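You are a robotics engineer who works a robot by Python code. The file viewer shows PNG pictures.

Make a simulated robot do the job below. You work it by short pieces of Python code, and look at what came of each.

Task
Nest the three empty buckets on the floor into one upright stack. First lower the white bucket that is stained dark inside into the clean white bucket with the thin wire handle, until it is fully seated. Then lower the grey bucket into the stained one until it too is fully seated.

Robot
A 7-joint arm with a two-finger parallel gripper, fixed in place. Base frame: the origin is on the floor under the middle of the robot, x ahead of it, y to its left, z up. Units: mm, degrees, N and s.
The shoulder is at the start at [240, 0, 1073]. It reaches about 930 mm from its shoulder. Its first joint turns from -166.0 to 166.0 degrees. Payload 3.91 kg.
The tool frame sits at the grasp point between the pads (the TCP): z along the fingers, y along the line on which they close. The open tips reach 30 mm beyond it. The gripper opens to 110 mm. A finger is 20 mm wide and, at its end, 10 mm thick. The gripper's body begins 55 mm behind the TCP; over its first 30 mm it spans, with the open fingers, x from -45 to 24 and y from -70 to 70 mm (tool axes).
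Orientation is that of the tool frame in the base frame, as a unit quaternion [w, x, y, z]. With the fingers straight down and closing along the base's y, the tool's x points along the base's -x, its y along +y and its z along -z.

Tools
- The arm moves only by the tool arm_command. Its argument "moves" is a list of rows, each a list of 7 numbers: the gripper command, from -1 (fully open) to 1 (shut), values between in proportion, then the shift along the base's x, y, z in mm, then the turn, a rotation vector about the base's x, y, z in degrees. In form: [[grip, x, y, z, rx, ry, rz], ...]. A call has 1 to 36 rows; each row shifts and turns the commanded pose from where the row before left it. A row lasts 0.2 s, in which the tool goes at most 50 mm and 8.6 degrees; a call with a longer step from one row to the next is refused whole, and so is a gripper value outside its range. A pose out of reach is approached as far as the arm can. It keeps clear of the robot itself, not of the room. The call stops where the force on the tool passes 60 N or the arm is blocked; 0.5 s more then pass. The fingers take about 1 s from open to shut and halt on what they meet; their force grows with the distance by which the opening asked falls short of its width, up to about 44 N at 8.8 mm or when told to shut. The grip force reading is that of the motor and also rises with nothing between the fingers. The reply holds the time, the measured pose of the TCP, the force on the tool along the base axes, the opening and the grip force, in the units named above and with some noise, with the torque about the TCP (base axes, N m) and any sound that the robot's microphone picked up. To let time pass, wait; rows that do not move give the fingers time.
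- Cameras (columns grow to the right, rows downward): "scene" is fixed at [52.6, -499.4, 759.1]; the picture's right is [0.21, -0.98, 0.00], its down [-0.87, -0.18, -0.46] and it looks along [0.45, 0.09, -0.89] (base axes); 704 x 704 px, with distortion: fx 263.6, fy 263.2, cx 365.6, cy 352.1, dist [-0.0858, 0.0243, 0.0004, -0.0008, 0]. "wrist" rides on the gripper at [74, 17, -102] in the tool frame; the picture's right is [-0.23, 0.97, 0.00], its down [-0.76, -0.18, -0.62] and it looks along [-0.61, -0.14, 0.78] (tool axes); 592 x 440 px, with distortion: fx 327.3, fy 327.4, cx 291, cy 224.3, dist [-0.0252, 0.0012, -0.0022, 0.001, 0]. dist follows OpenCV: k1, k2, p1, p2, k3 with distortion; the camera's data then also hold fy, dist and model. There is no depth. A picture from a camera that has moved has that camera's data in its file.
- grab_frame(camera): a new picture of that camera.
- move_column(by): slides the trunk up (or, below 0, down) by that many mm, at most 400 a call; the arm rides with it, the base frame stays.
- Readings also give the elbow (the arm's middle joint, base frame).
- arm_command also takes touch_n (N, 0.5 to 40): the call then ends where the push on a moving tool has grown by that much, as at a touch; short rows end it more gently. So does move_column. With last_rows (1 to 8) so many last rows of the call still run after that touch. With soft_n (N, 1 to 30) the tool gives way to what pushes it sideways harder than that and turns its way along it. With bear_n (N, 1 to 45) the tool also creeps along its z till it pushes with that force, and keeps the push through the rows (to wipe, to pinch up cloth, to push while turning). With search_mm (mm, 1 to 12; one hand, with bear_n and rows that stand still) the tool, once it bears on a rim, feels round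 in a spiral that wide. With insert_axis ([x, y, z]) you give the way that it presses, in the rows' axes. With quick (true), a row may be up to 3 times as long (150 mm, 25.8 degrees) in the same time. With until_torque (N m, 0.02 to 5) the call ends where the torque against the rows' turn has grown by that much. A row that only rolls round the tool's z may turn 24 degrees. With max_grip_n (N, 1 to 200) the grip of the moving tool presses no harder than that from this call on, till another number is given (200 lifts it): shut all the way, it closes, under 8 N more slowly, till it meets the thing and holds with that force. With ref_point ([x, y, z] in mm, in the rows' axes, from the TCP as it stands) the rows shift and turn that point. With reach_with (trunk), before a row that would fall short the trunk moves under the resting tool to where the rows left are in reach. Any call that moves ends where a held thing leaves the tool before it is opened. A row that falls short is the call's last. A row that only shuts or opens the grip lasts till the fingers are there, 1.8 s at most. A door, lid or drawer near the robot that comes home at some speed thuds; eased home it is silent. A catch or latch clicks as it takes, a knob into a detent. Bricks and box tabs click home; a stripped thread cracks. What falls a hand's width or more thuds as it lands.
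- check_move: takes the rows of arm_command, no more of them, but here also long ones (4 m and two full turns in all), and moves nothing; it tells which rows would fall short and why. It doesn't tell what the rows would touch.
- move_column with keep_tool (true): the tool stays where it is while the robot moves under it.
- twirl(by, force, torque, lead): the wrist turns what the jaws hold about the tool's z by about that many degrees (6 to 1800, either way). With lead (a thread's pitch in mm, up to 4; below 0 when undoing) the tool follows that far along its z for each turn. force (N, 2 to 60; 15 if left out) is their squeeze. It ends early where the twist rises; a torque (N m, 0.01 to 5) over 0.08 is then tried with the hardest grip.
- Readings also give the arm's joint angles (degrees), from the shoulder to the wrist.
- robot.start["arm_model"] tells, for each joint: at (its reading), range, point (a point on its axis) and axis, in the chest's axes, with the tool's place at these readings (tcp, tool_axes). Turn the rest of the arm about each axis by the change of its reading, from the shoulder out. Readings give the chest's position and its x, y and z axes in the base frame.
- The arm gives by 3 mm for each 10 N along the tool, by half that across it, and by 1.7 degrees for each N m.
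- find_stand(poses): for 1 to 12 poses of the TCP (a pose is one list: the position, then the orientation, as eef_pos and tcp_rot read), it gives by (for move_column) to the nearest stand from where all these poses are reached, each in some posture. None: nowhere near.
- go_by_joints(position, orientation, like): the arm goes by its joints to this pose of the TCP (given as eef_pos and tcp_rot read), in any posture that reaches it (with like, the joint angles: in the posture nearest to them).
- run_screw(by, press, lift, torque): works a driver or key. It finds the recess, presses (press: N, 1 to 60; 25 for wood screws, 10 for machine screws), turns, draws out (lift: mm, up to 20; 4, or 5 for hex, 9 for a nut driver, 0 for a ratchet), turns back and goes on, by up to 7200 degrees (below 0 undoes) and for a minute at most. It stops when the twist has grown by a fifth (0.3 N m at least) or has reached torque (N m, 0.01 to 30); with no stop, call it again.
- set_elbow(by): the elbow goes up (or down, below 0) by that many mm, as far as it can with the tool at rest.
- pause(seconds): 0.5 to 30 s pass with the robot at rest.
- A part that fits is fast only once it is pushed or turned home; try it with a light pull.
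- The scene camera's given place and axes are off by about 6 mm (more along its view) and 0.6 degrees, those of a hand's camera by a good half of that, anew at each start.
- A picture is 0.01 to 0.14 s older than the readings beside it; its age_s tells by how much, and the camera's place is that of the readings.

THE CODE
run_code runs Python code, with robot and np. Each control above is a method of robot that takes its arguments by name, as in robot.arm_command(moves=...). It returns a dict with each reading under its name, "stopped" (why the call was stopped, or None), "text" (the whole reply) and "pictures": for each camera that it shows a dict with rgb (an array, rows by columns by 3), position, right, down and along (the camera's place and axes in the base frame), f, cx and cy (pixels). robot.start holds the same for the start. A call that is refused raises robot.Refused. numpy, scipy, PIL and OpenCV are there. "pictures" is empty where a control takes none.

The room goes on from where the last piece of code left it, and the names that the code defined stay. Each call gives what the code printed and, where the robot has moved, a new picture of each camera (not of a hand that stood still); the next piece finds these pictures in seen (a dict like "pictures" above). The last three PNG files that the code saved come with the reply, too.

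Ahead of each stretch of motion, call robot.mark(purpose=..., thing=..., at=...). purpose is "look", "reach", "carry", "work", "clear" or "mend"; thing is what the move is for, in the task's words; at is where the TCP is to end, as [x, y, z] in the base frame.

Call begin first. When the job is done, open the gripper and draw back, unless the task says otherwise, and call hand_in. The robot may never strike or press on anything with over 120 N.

Request:
begin()

```text
The code runs in /workdir/runs/start0.
t: 0.0
eef_pos: [401.0, 149.9, 404.2]
tcp_rot: [0.0, 0.001, 1.0, 0.0]
ft_force: [0.0, 0.5, -0.4]
torque: [0.02, 0.0, 0.02]
grip_width: 110.2
finger_force: 0.0
joint angles: [-59.2, -25.6, 9.0, 100.7, 4.0, -75.4, 50.2]
elbow: [181.9, -109.8, 735.4]
trunk travel left (down, up): [-588.0, 94.0]
chest position: [140.2, -0.6, 1073.7]
chest axes: [[1.0, -0.0004, 0.0], [0.0004, 1.0, 0.0], [0.0, 0.0, 1.0]]
at 0 s; pictures: scene, wrist
```

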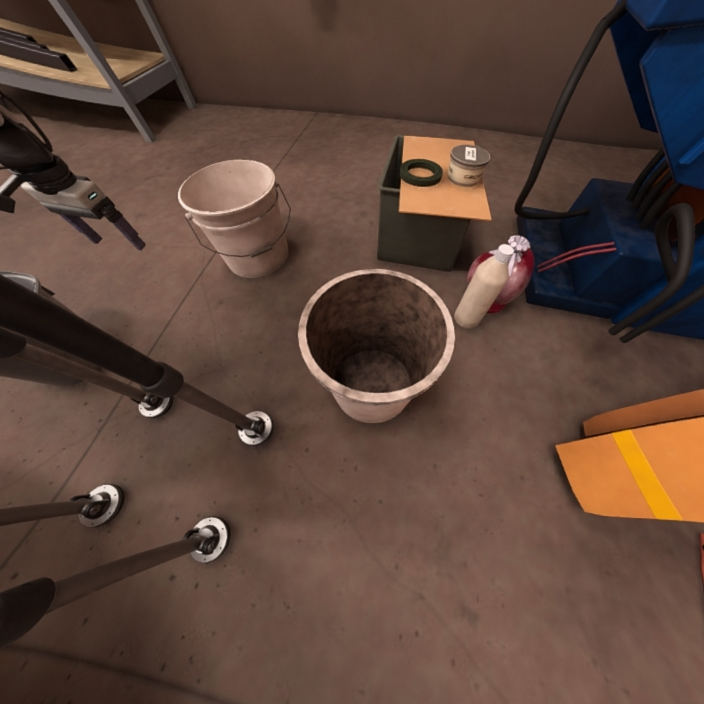

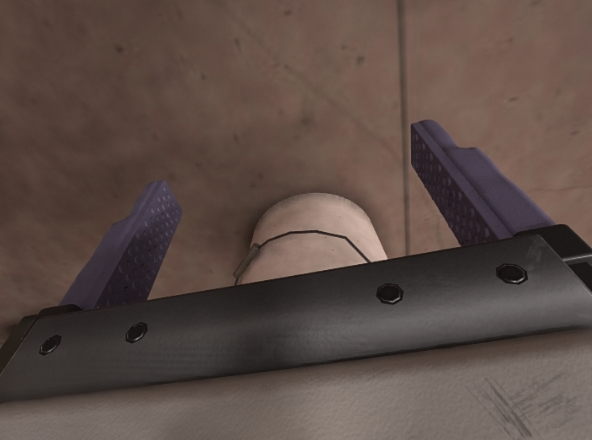

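```python
import cv2, json
from PIL import Image
s=robot.start
for k,v in s.items():
    if k!='pictures': print(k, v)
for k,p in s['pictures'].items():
    print(k,{a:b for a,b in p.items() if a!='rgb'})
im=s['pictures']['scene']['rgb']
Image.fromarray(im).resize((1408,1408),Image.LANCZOS).save('s0.png')
Image.fromarray(im[130:450,160:480]).resize((1280,1280),Image.LANCZOS).save('s1.png')
Image.fromarray(im[220:440,0:220]).resize((1100,1100),Image.LANCZOS).save('s2.png')
```

```text
stopped None
text t: 0.0
eef_pos: [401.0, 149.9, 404.2]
tcp_rot: [0.0, 0.001, 1.0, 0.0]
ft_force: [0.0, 0.5, -0.4]
torque: [0.02, 0.0, 0.02]
grip_width: 110.2
finger_force: 0.0
joint angles: [-59.2, -25.6, 9.0, 100.7, 4.0, -75.4, 50.2]
elbow: [181.9, -109.8, 735.4]
trunk travel left (down, up): [-588.0, 94.0]
chest position: [140.2, -0.6, 1073.7]
chest axes: [[1.0, -0.0004, 0.0], [0.0004, 1.0, 0.0], [0.0, 0.0, 1.0]]
t 0.0
eef_pos [401.0, 149.9, 404.2]
tcp_rot [0.0, 0.001, 1.0, 0.0]
ft_force [0.0, 0.5, -0.4]
torque [0.02, 0.0, 0.02]
grip_width 110.2
finger_force 0.0
joint angles [-59.2, -25.6, 9.0, 100.7, 4.0, -75.4, 50.2]
elbow [181.9, -109.8, 735.4]
trunk travel left (down, up) [-588.0, 94.0]
chest position [140.2, -0.6, 1073.7]
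chest axes [[1.0, -0.0004, 0.0], [0.0004, 1.0, 0.0], [0.0, 0.0, 1.0]]
arm_model {'at': [-59.23, -25.59, 8.96, 100.71, 3.99, -75.43, 50.16], 'range': [[-164.0, 164.0], [-66.0, 124.0], [-147.0, 147.0], [2.0, 147.0], [-164.0, 164.0], [-115.0, 115.0], [-172.0, 172.0]], 'point': [[100.0, 0.0, 100.0], [100.0, 0.0, 0.0], [76.1, -40.1, -97.4], [41.3, -109.4, -339.7], [109.0, -32.2, -402.8], [260.8, 149.7, -464.4], [260.8, 149.7, -534.4]], 'axis': [[0.0, 0.0, -1.0], [0.8593, -0.5116, 0.0], [-0.2209, -0.3711, -0.9019], [0.7769, -0.6261, 0.0673], [0.6204, 0.7428, -0.2515], [0.7675, -0.641, 0.0], [0.0, 0.0, -1.0]], 'slides': [False, False, False, False, False, False, False], 'tcp': [260.8, 149.7, -669.4], 'tool_axes': [[-1.0, 0.0006, 0.0], [0.0006, 1.0, 0.0], [0.0, 0.0, -1.0]]}
scene {'position': array([  52.6, -499.4,  759.1]), 'right': array([ 0.2062, -0.9785,  0.    ]), 'down': array([-0.8699, -0.1833, -0.4579]), 'along': array([ 0.4481,  0.0944, -0.889 ]), 'f': 263.6, 'cx': 365.6, 'cy': 352.1, 'fy': 263.2, 'dist': array([-0.0858,  0.0243,  0.0004, -0.0008,  0.    ]), 'model': 'radial', 'age_s': 0.089}
wrist {'position': array([326.8, 166.8, 506.7]), 'right': array([2.289e-01, 9.734e-01, 2.000e-04]), 'down': array([ 0.761 , -0.179 ,  0.6235]), 'along': array([ 0.607 , -0.1425, -0.7819]), 'f': 327.3, 'cx': 291.0, 'cy': 224.3, 'fy': 327.4, 'dist': array([-0.0252,  0.0012, -0.0022,  0.001 ,  0.    ]), 'model': 'radial', 'age_s': 0.043}
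at 0 s; pictures: s0.png, s1.png, s2.png
```

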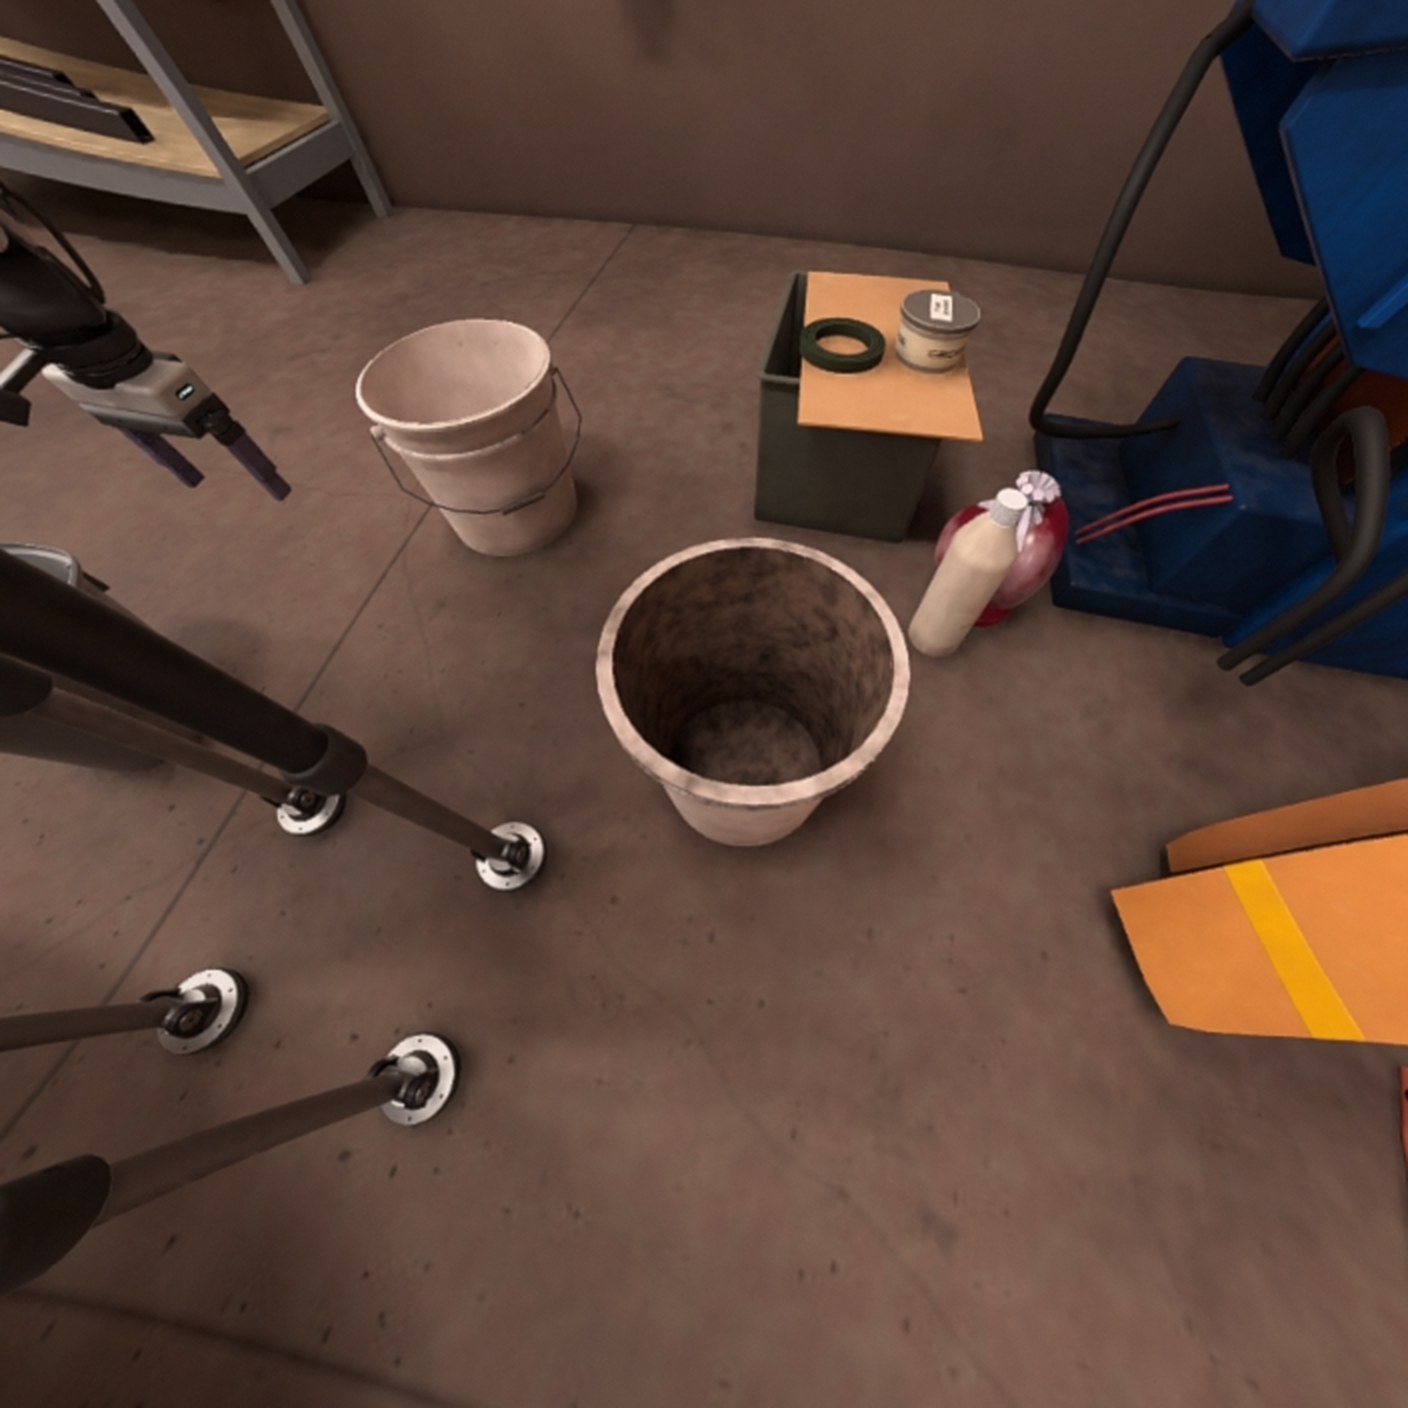

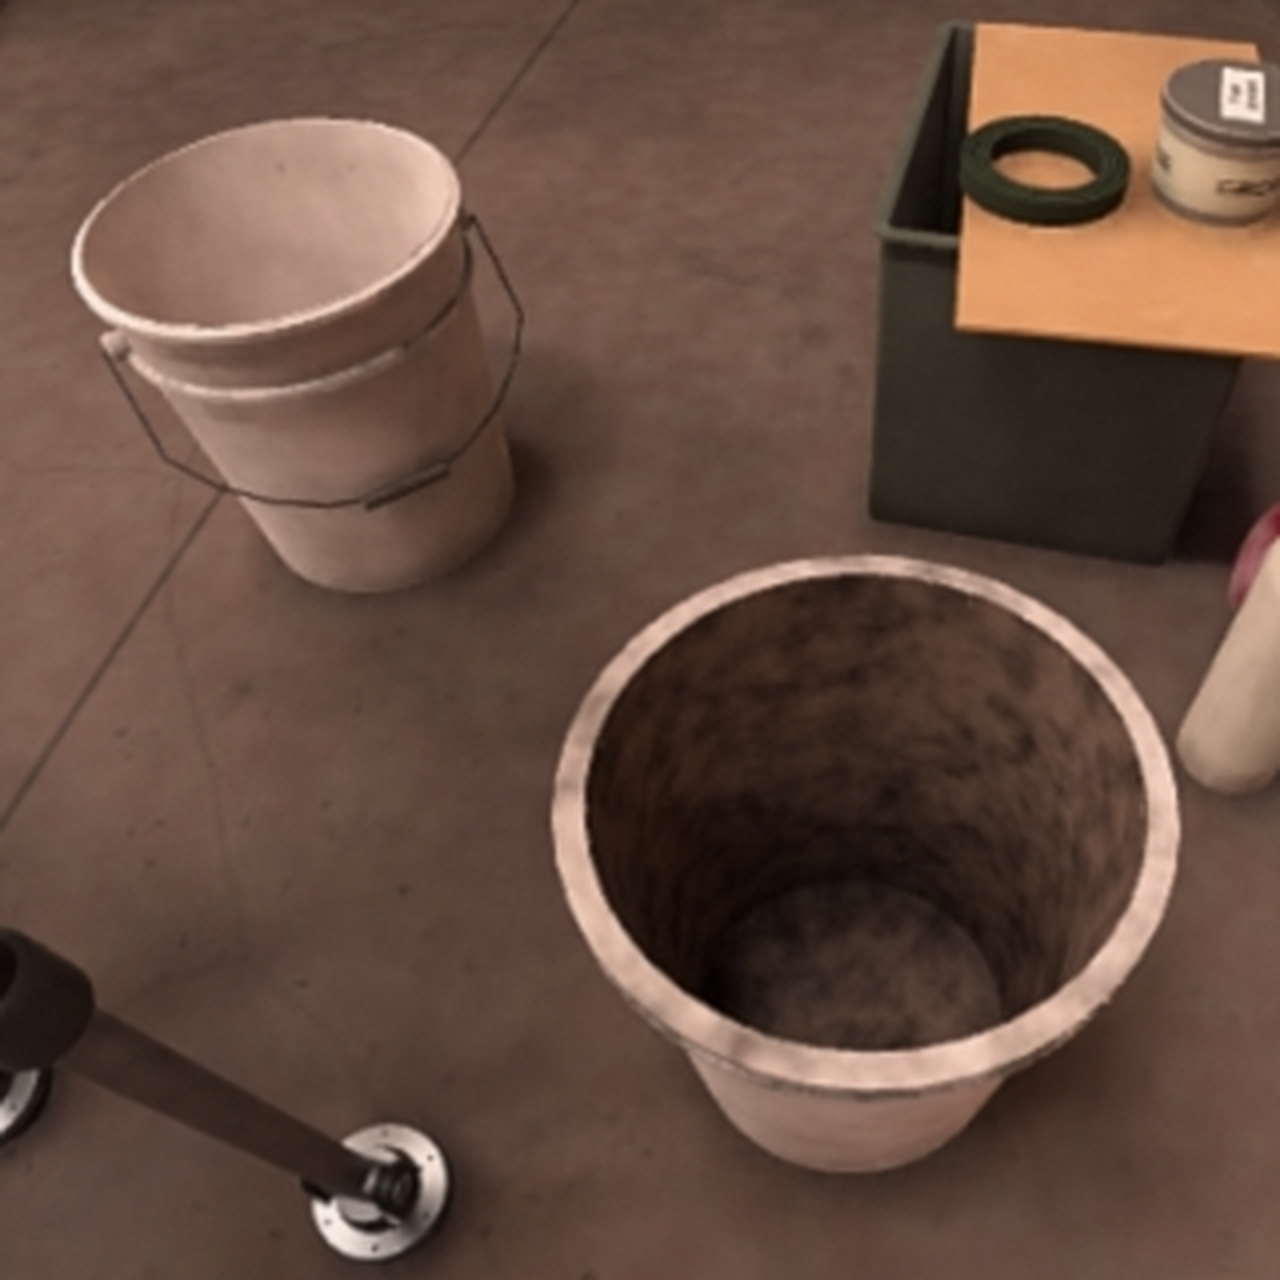

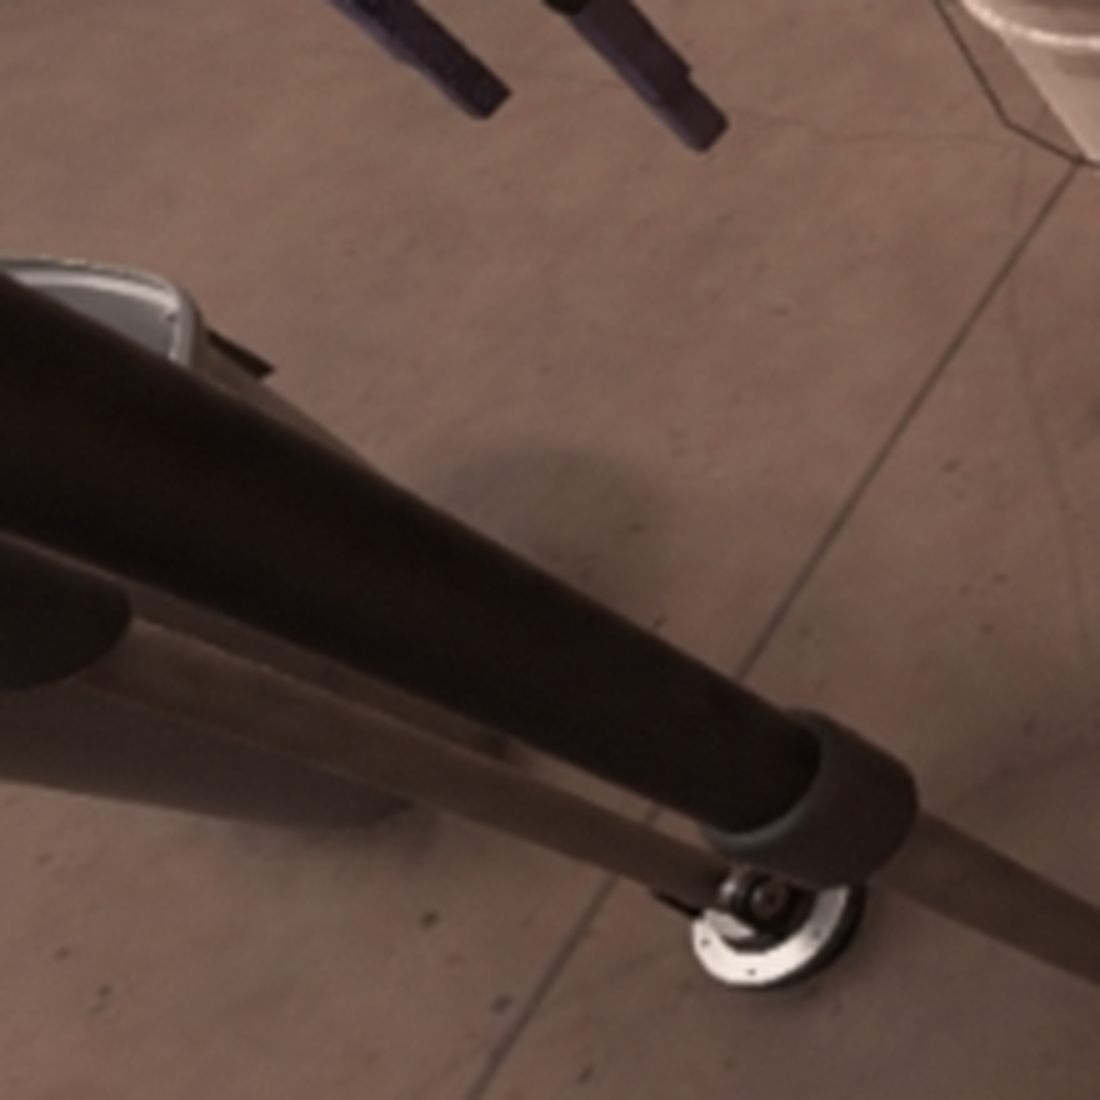

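```python
from scipy.optimize import least_squares
from scipy.spatial.transform import Rotation as Rot
def KM(c): return np.array([[c['f'],0,c['cx']],[0,c['fy'],c['cy']],[0,0,1.]])
def RM(c): return np.array([c['right'],c['down'],c['along']],float)
def proj(c,P):
    P=np.atleast_2d(np.array(P,float)); q=(P-c['position'])@RM(c).T
    x=q[:,0]/q[:,2]; y=q[:,1]/q[:,2]; k1,k2,p1,p2,k3=c['dist']; r2=x*x+y*y
    d=1+k1*r2+k2*r2**2+k3*r2**3
    xd=x*d+2*p1*x*y+p2*(r2+2*x*x); yd=y*d+p1*(r2+2*y*y)+2*p2*x*y
    o=np.c_[xd*c['f']+c['cx'],yd*c['fy']+c['cy']]
    o[q[:,2]<=1]=np.nan
    return o
def rays(c,uv):
    uv=np.atleast_2d(np.array(uv,float))
    n=cv2.undistortPointsIter(uv.reshape(-1,1,2),KM(c),np.array(c['dist'],float),None,None,(cv2.TERM_CRITERIA_COUNT|cv2.TERM_CRITERIA_EPS,200,1e-10)).reshape(-1,2)
    d=np.c_[n,np.ones(len(n))]@RM(c)
    return d/np.linalg.norm(d,axis=1)[:,None]
def onz(c,uv,z):
    d=rays(c,uv); t=(z-c['position'][2])/d[:,2]
    return c['position']+d*t[:,None]
S0=s['pictures']['scene']; W0=s['pictures']['wrist']
np.set_printoptions(precision=1,suppress=True,linewidth=150)
print('feet',onz(S0,[[255,428],[154,403],[101,505],[209,539]],10))
# average several frames
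fr=[robot.grab_frame(camera='scene') for i in range(8)]
print(fr[0].keys())
A=np.mean([f['pictures']['scene']['rgb'].astype(float) for f in fr],0)
S0=dict(S0); S0['rgb']=A.round().astype(np.uint8)
def crop(c,x0,y0,x1,y1,k,name,pts=None,grid=10,gamma=1.0):
    im=c['rgb'][y0:y1,x0:x1]
    if gamma!=1: im=(255*(im/255.)**gamma).astype(np.uint8)
    im=cv2.resize(im,None,fx=k,fy=k,interpolation=cv2.INTER_CUBIC).copy()
    if grid:
        for x in range((x0//grid+1)*grid,x1,grid):
            X=int((x-x0+.5)*k); cv2.line(im,(X,0),(X,8),(255,255,0),1)
            if x%(2*grid)==0: cv2.putText(im,str(x),(X-12,22),0,.4,(255,255,0),1)
        for y in range((y0//grid+1)*grid,y1,grid):
            Y=int((y-y0+.5)*k); cv2.line(im,(0,Y),(8,Y),(255,255,0),1)
            if y%(2*grid)==0: cv2.putText(im,str(y),(10,Y+4),0,.4,(255,255,0),1)
    if pts is not None:
        cols=[(0,255,0),(0,255,255),(255,0,0),(255,255,0),(255,0,255),(80,80,255)]
        for i,p in enumerate(pts):
            for u,v in p:
                if np.isfinite(u) and abs(u)<5000 and abs(v)<5000: cv2.circle(im,(int(round((u-x0+.5)*k)),int(round((v-y0+.5)*k))),1,cols[i%6],-1)
    Image.fromarray(im).save(name)
crop(S0,165,145,305,290,9,'a.png')
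crop(S0,285,255,470,435,7,'b.png')
```

```text
feet [[ 128.6 -163.3   10. ]
 [ 126.9  174.    10. ]
 [-150.7  161.7   10. ]
 [-152.3 -151.7   10. ]]
dict_keys(['stopped', 'text', 'taken', 'pictures'])
at 0 s; pictures: a.png, b.png
```

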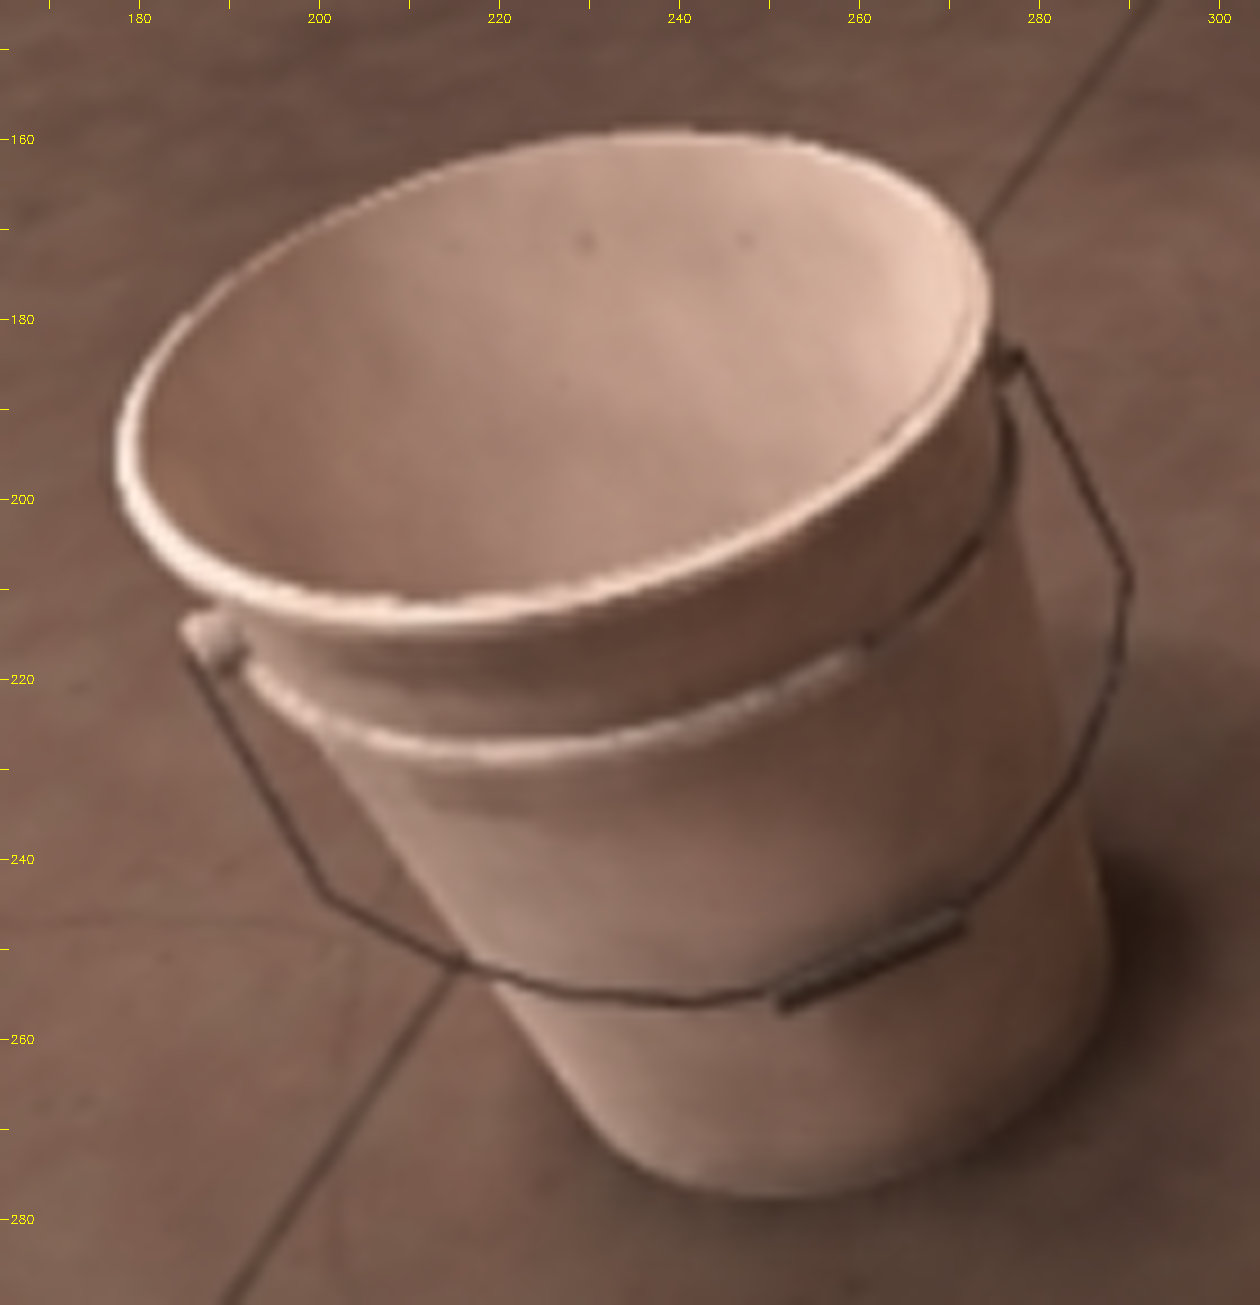

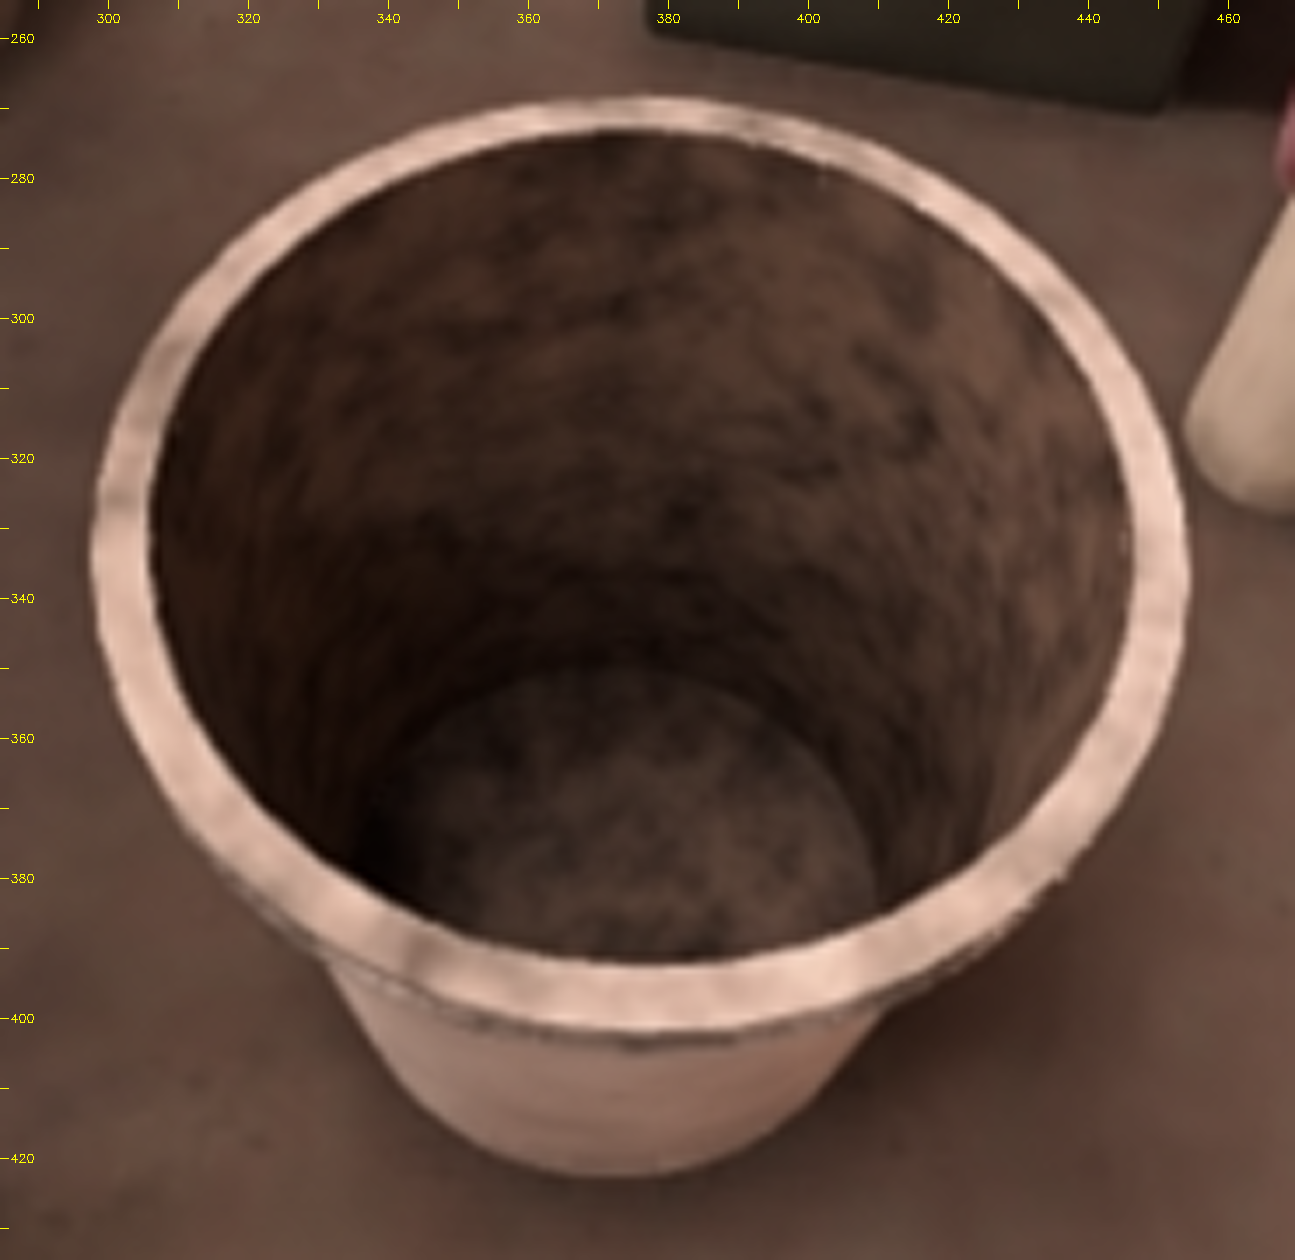

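```python
def un(p,x0,y0,k): return np.array(p,float)/k+[x0-.5,y0-.5]
def circ(cx,cy,z,r,n=360):
    a=np.linspace(0,2*np.pi,n,endpoint=False); return np.c_[cx+r*np.cos(a),cy+r*np.sin(a),np.full(n,z)]
def dcurve(c,P,uv):
    q=proj(c,P); a=q; b=np.roll(q,-1,0); ok=np.isfinite(a[:,0])&np.isfinite(b[:,0]); a=a[ok]; b=b[ok]
    d=b-a; w=uv[:,None]-a[None]; t=np.clip((w*d).sum(2)/(d*d).sum(1),0,1)
    e=w-t[...,None]*d; n=np.linalg.norm(e,axis=2); i=n.argmin(1); j=np.arange(len(uv))
    sg=np.sign(d[i,0]*e[j,i,1]-d[i,1]*e[j,i,0])
    return n[j,i]*sg
c_rim=un([[115,455],[135,385],[185,315],[280,240],[400,182],[540,143],[680,130],[800,142],[900,178],[965,232],[992,300],[972,378],[910,452],[800,522],[680,573],[540,614],[400,628],[280,620],[200,593],[135,528]],165,145,9)
c_bot=un([[640,1165],[700,1187],[790,1197],[880,1187],[960,1155],[1030,1105],[1085,1040],[1110,970]],165,145,9)
s_out=un([[91,550],[110,415],[180,297],[300,190],[460,121],[650,96],[830,125],[980,198],[1100,310],[1165,425],[1190,575],[1160,730],[1080,858],[950,960],[800,1018],[650,1034],[480,1012],[330,940],[200,830],[118,690]],285,255,7)
s_in=un([[149,550],[170,415],[240,300],[350,210],[480,152],[640,130],[820,160],[950,225],[1060,335],[1115,450],[1133,560],[1110,690],[1030,815],[920,895],[800,945],[650,965],[480,938],[340,872],[230,772],[170,660]],285,255,7)
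s_bot=un([[430,1110],[480,1145],[550,1170],[620,1177],[700,1168],[770,1135],[810,1103]],285,255,7)
s_ib=un([[450,712],[520,677],[600,665],[700,677],[780,722],[845,795],[875,880]],285,255,7)
f=lambda p:np.r_[dcurve(S0,circ(p[0],p[1],p[2],p[3]),c_rim),dcurve(S0,circ(p[0],p[1],0,p[4]),c_bot)]
r=least_squares(f,[700,80,280,140,110]); print('clean',r.x,np.abs(r.fun).max(),np.sqrt(np.diag(np.linalg.inv(r.jac.T@r.jac)))*.4); C=r.x
f=lambda p:np.r_[dcurve(S0,circ(p[0],p[1],p[2],p[3]),s_out),dcurve(S0,circ(p[0],p[1],p[2],p[5]),s_in),dcurve(S0,circ(p[0],p[1],0,p[4]),s_bot),dcurve(S0,circ(p[0],p[1],5,p[4]-3),s_ib)]
r=least_squares(f,[350,-470,280,140,110,130]); print('stained',r.x,np.abs(r.fun).max(),np.sqrt(np.diag(np.linalg.inv(r.jac.T@r.jac)))*.4); St=r.x
crop(S0,165,145,305,290,9,'a.png',[proj(S0,circ(C[0],C[1],C[2],C[3])),proj(S0,circ(C[0],C[1],0,C[4]))])
crop(S0,285,255,470,435,7,'b.png',[proj(S0,circ(St[0],St[1],St[2],St[3])),proj(S0,circ(St[0],St[1],0,St[4])),proj(S0,circ(St[0],St[1],St[2],St[5]))])
crop(W0,180,150,440,330,5,'c.png',[proj(W0,circ(C[0],C[1],C[2],C[3])),proj(W0,circ(C[0],C[1],0,C[4]))])
print(onz(S0,[[82,380],[70,385]],0), [onz(S0,[[0,271],[20,272],[35,277],[39,285],[38,293]],z) for z in (250,300)])
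```

```text
clean [783.9 107.2 296.8 154.  122.9] 0.5662707402212998 [2.3 2.  1.5 0.6 2.2]
stained [ 332.9 -461.5  325.8  153.6  119.1  137.1] 0.66608674047917 [0.4 0.2 0.7 0.3 0.3 0.3]
[[142.4 471.9   0. ]
 [118.7 499.5   0. ]] [array([[349.6, 609.9, 250. ],
       [358.1, 558. , 250. ],
       [350.8, 504. , 250. ],
       [328.1, 470. , 250. ],
       [303.6, 449.9, 250. ]]), array([[320.4, 501. , 300. ],
       [328.1, 454.1, 300. ],
       [321.5, 405.4, 300. ],
       [301.1, 374.8, 300. ],
       [278.9, 356.7, 300. ]])]
at 0 s; pictures: a.png, b.png, c.png
```

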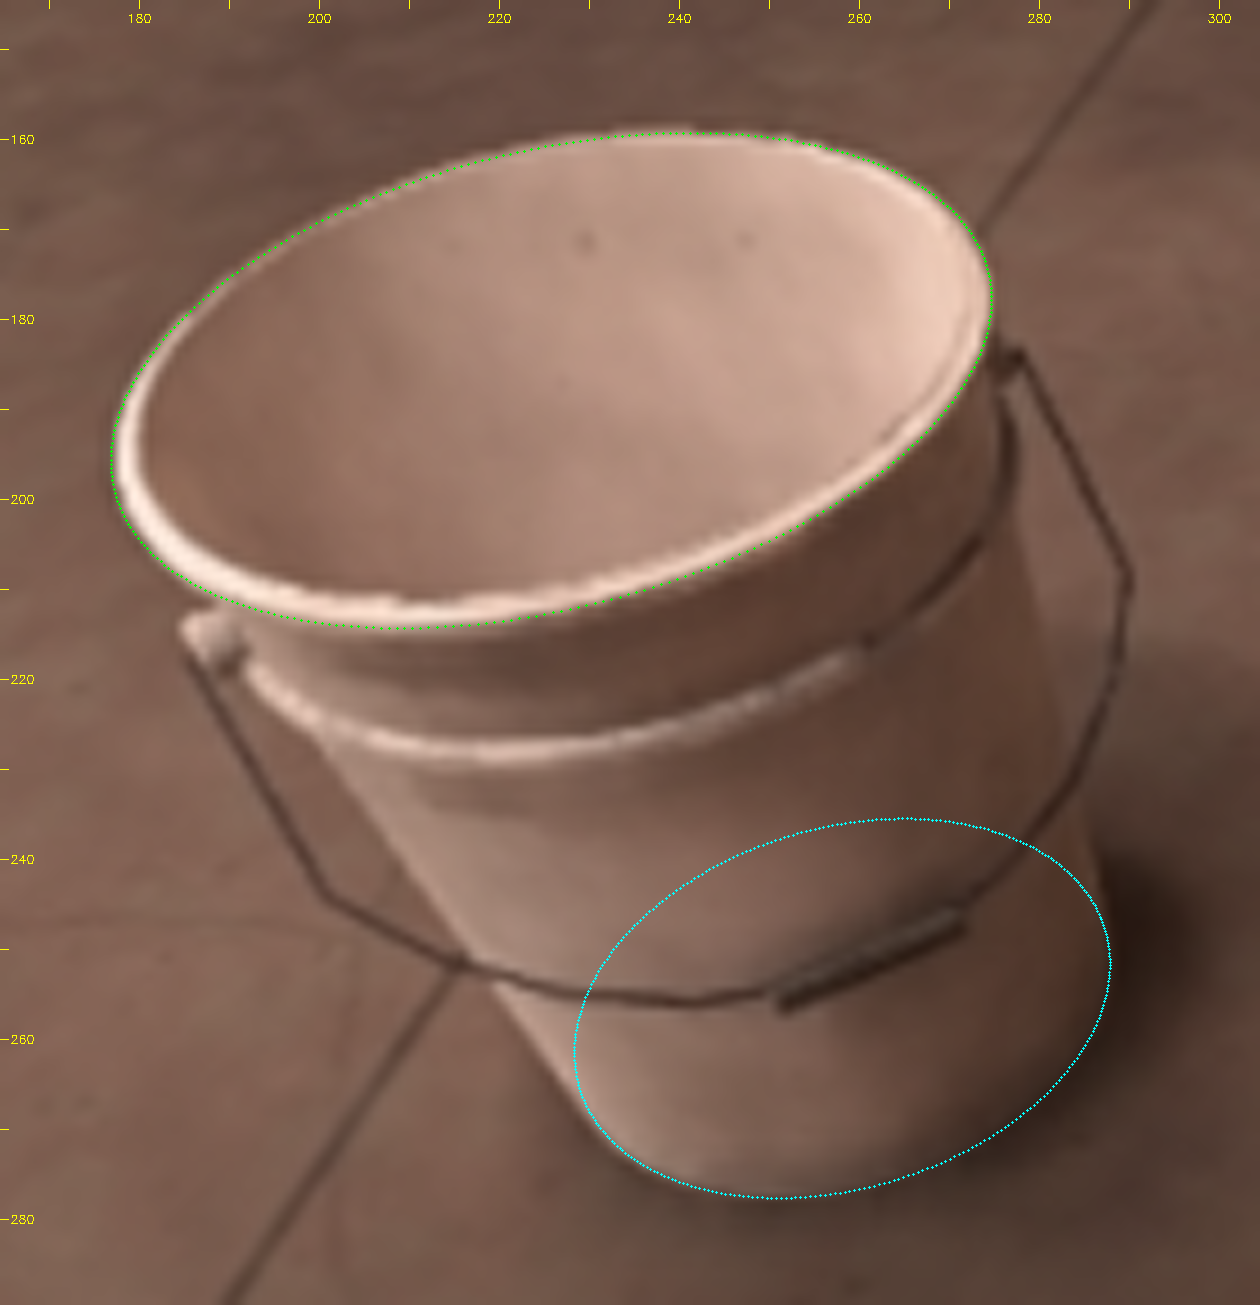

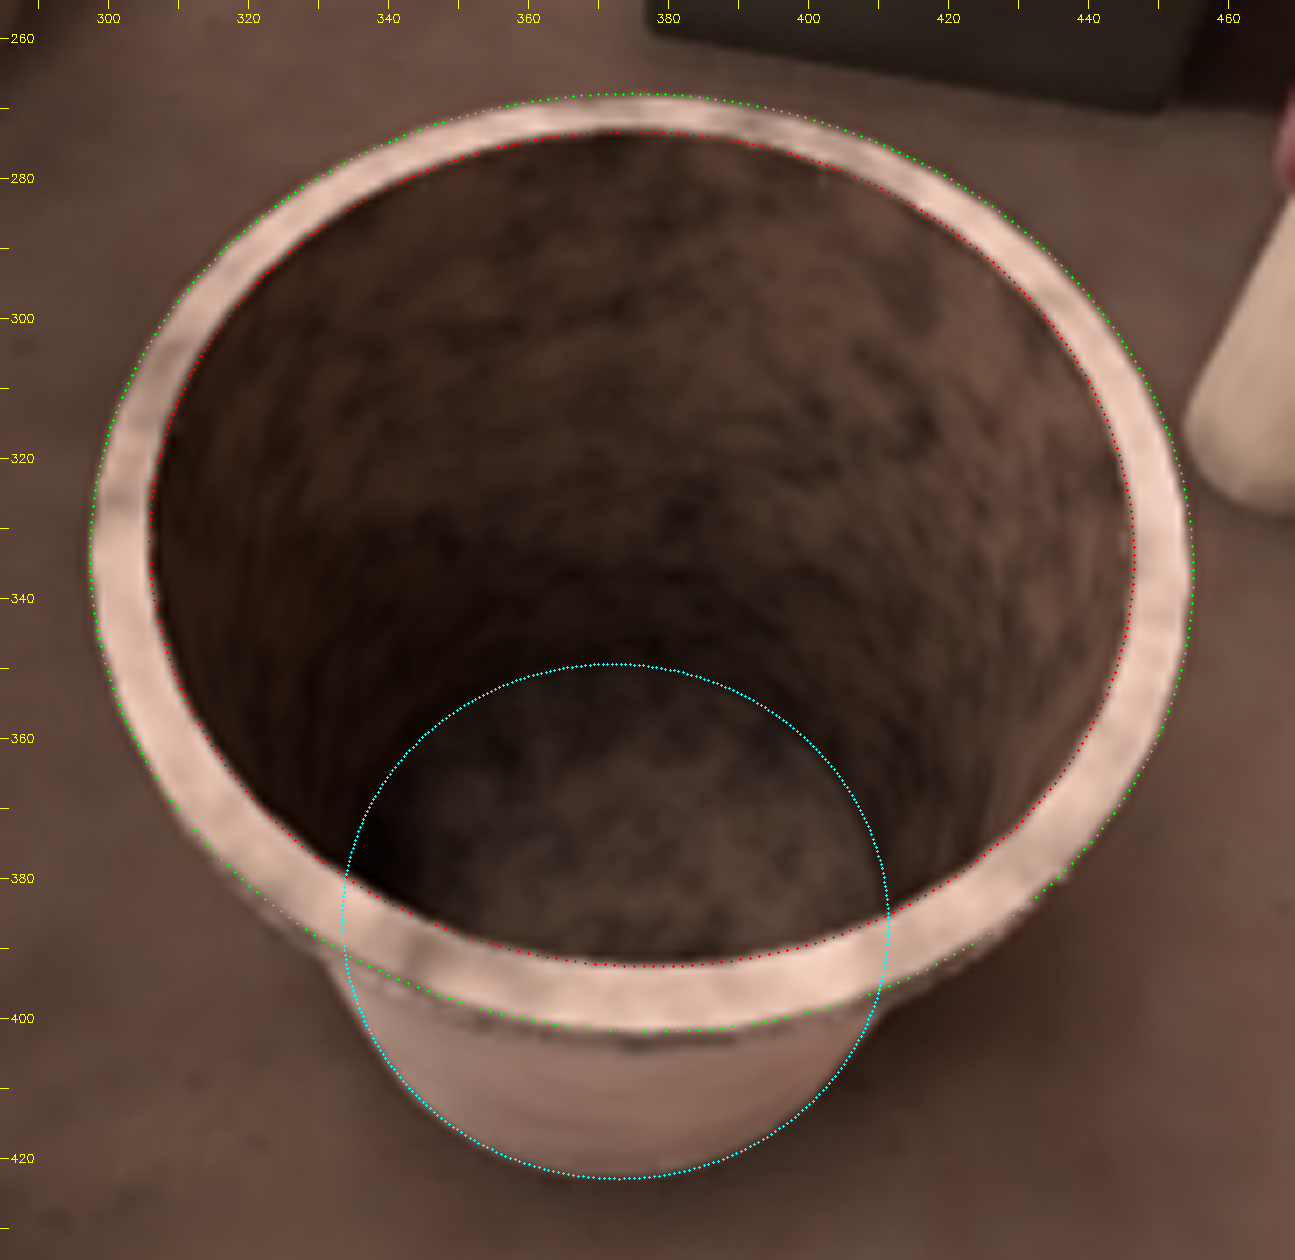

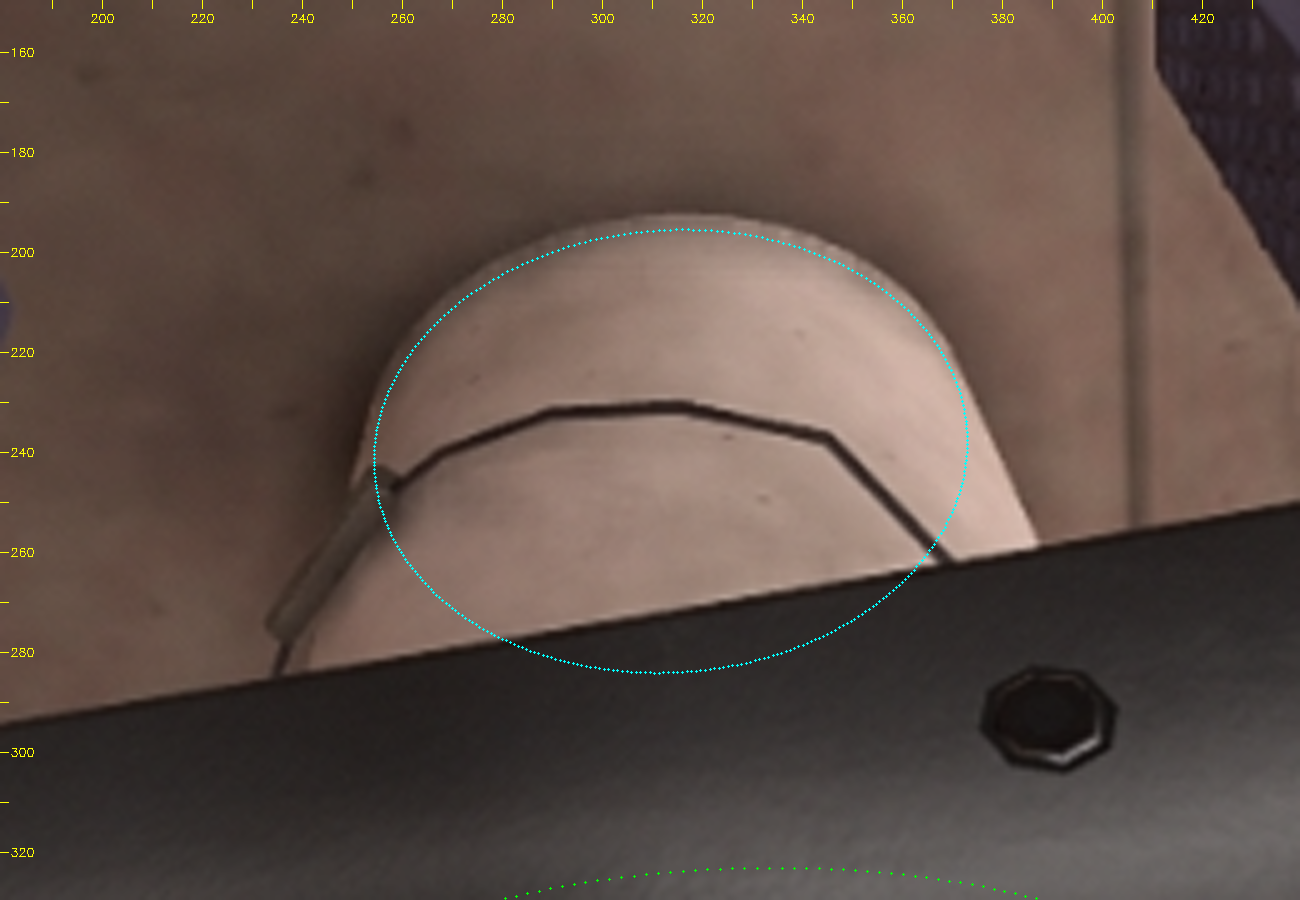

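```python
R0=Rot.from_matrix(np.diag([-1.,1,-1]))
def q2R(q): return Rot.from_quat([q[1],q[2],q[3],q[0]])
def R2q(R): q=R.as_quat(); return [q[3],q[0],q[1],q[2]]
def yawR(psi): return Rot.from_euler('z',psi,degrees=True)*R0
def gv(w): return float(np.clip(1-2*w/110,-1,1))
last=robot.start
def show(r):
    global last
    last=r; print(r['text'])
def pose(r=None):
    r=r or last; return np.array(r['eef_pos'],float),q2R(r['tcp_rot'])
def rows_from(Ps,Rs,gs):
    out=[]
    for i in range(1,len(Ps)):
        out.append([float(gs[i])]+list(map(float,Ps[i]-Ps[i-1]))+list(map(float,(Rs[i]*Rs[i-1].inv()).as_rotvec(degrees=True))))
    return out
def prof(n,ramp=3):
    v=np.array([min(1,(i+.7)/ramp,(n-i-.3)/ramp) for i in range(n)]); return np.r_[0,np.cumsum(v)/v.sum()]
def line(p1,R1,g0,g1,n,p0=None,Ra=None,ramp=3):
    if p0 is None: p0,Ra=pose()
    u=prof(n,ramp); rv=(R1*Ra.inv()).as_rotvec()
    return rows_from([p0+(np.array(p1,float)-p0)*t for t in u],[Rot.from_rotvec(rv*t)*Ra for t in u],[g0+(g1-g0)*t for t in u])
print('bin',onz(S0,[[378,259],[451,269]],0),'bottle',onz(S0,[[467,318]],0))
print('lugs',onz(S0,[[187,214],[278,184]],255))
psi=15; a=np.radians(90+psi); G=np.array([St[0]+145*np.cos(a),St[1]+145*np.sin(a),328]); print(G)
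print(robot.find_stand(poses=[list(G)+R2q(yawR(15)),[G[0],G[1],680]+R2q(yawR(15)),[635,82,680]+R2q(yawR(100)),[635,82,325]+R2q(yawR(100))])['text'])
rows=line([325,-175,415],yawR(10),-1,gv(60),11)
print(robot.check_move(moves=rows)['text'])
robot.mark(purpose='reach',thing='white bucket that is stained dark inside',at=[float(x) for x in G])
show(robot.arm_command(moves=rows))
```

```text
bin [[ 857.7 -380.8    0. ]
 [ 867.1 -673.     0. ]] bottle [[ 641.6 -740.8    0. ]]
lugs [[674.2 211.5 255. ]
 [877.8 -20.4 255. ]]
[ 295.4 -321.5  328. ]
by: None
would fall short: row 2, 3, 4, 5, 6, 7, 8, 9, 10, 11 (row 2: the arm would meet the robot's body; short by 20.0 mm and 1.0 degrees; no clear posture reaches the last pose from here; with reach_with the robot looks for a place from which the rows are in reach)
t: 0.7
eef_pos: [397.5, 137.6, 404.8]
tcp_rot: [0.0, -0.004, 1.0, -0.001]
ft_force: [1.1, -0.1, -0.3]
torque: [-0.01, 0.01, -0.02]
grip_width: 104.7
finger_force: 0.0
joint angles: [-61.4, -27.5, 10.6, 101.8, 5.0, -74.8, 50.1]
elbow: [182.0, -122.3, 741.1]
out of reach, approached as far as the arm can: row 2 (row 2: the arm would meet the robot's body; short by 18.0 mm and 1.0 degrees)
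joints allow a turn about the tool's z of: [0.0, 0.0]
trunk travel left (down, up): [-588.0, 94.0]
chest position: [140.1, -0.4, 1073.9]
chest axes: [[1.0, 0.0, 0.0001], [0.0, 1.0, 0.0], [-0.0001, 0.0, 1.0]]
at 1 s; pictures: scene, wrist
```

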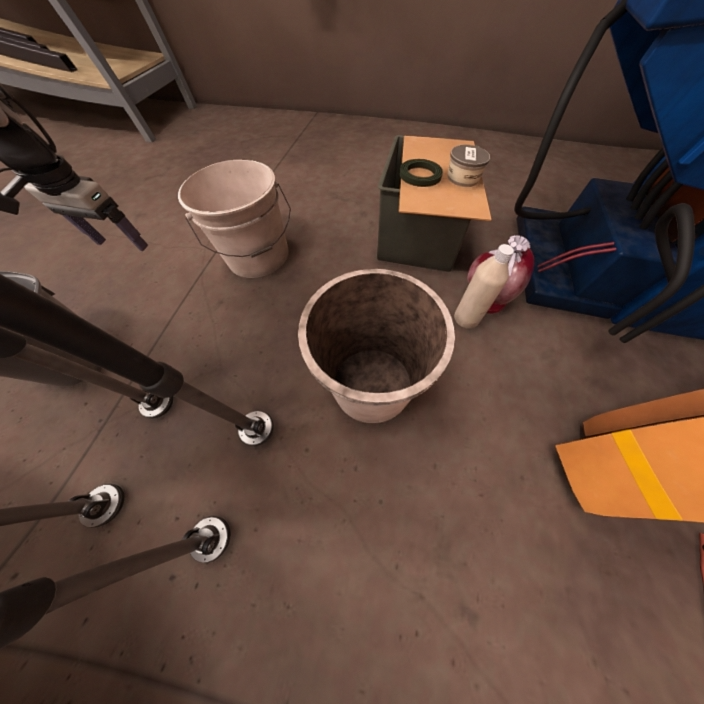

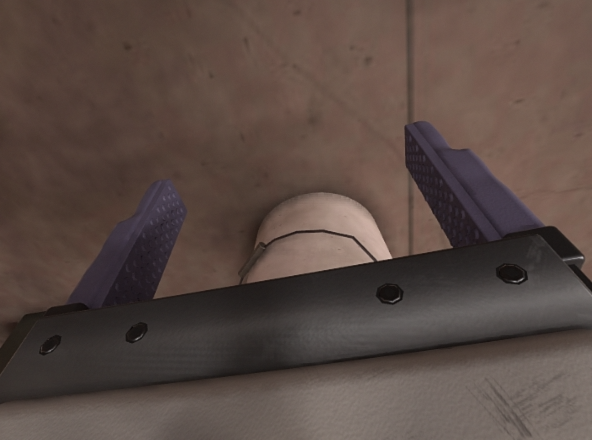

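```python
AM=s['arm_model']; Q0=np.array(AM['at']); PT=np.array(AM['point']); AX=np.array(AM['axis']); RG=np.array(AM['range'])
def fk(q,cz=1073.7):
    R=np.eye(3); t=np.zeros(3); pts=[]
    for i in range(7):
        pts.append(R@PT[i]+t)
        Ri=Rot.from_rotvec(AX[i]/np.linalg.norm(AX[i])*np.radians(q[i]-Q0[i])).as_matrix()
        t=t+R@(PT[i]-Ri@PT[i]); R=R@Ri
    ch=np.array([140.2,-.5,cz])
    return R@np.array(AM['tcp'])+t+ch, R@np.array(AM['tool_axes']).T, np.array(pts)+ch
print(fk(last['joint angles']))
for nm,p,ps in [('G',G,15),('Gup',[G[0],G[1],680],15),('Gup2',[400,-300,680],30),('Cup',[635,82,680],100),('Cup2',[635,82,760],100),('Cdn',[635,82,325],100),('grey',[260,380,280],180),('greyup',[260,380,680],180)]:
    print(nm,robot.find_stand(poses=[[float(x) for x in list(p)+R2q(yawR(ps))]])['text'])
def chk(wps,g=0):
    p,R=pose(); Ps=[p]+[np.array(w[0],float) for w in wps]; Rs=[R]+[yawR(w[1]) if np.isscalar(w[1]) else w[1] for w in wps]
    return robot.check_move(moves=rows_from(Ps,Rs,[g]*len(Ps)))
r=chk([([295,-321,415],15)]); print(r)
for x in (450,500,550,600,650):
    print(x,chk([([x,120,415],0),([x,-150,415],10),([420,-300,415],15),([295,-321,415],15),(G,15),([295,-321,680],15)])['text'])
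```

```text
(array([397.9, 136.7, 404.8]), array([[-1., -0.,  0.],
       [-0.,  1., -0.],
       [-0., -0., -1.]]), array([[ 240.2,   -0.5, 1173.7],
       [ 240.2,   -0.5, 1073.7],
       [ 216.3,  -44.3,  977.9],
       [ 181.1, -122.5,  738.4],
       [ 248.2,  -45.7,  674.2],
       [ 397.9,  137. ,  609.8],
       [ 397.9,  136.9,  539.8]]))
G by: -100.0
Gup by: -200.0
Gup2 by: 0.0
Cup by: 0.0
Cup2 by: 0.0
Cdn by: -200.0
grey by: -200.0
greyup by: 0.0
{'stopped': None, 'text': "would fall short: row 1 (row 1: the arm would meet the robot's body; short by 470.0 mm and 14.0 degrees; another posture of the arm reaches the last pose; with reach_with the robot looks for a place from which the rows are in reach)", 'would fall short': "row 1 (row 1: the arm would meet the robot's body; short by 470.0 mm and 14.0 degrees; another posture of the arm reaches the last pose; with reach_with the robot looks for a place from which the rows are in reach)", 'pictures': {}}
450 would fall short: row 4, 5, 6 (row 4: the arm would meet the robot's body; short by 56.0 mm and 0.0 degrees; the last pose is in reach with the trunk moved by 50.0 mm; with reach_with the robot looks for a place from which the rows are in reach)
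500 would fall short: row 4, 6 (row 4: the arm would meet the robot's body; short by 58.0 mm and 0.0 degrees; the last pose is in reach with the trunk moved by 50.0 mm; with reach_with the robot looks for a place from which the rows are in reach)
550 would fall short: row 4, 6 (row 4: the arm would meet the robot's body; short by 58.0 mm and 0.0 degrees; the last pose is in reach with the trunk moved by 50.0 mm; with reach_with the robot looks for a place from which the rows are in reach)
600 would fall short: row 4, 6 (row 4: the arm would meet the robot's body; short by 57.0 mm and 0.0 degrees; the last pose is in reach with the trunk moved by 50.0 mm; with reach_with the robot looks for a place from which the rows are in reach)
650 would fall short: row 4, 6 (row 4: the arm would meet the robot's body; short by 60.0 mm and 0.0 degrees; the last pose is in reach with the trunk moved by 50.0 mm; with reach_with the robot looks for a place from which the rows are in reach)
at 1 s; pictures: scene, wrist
```

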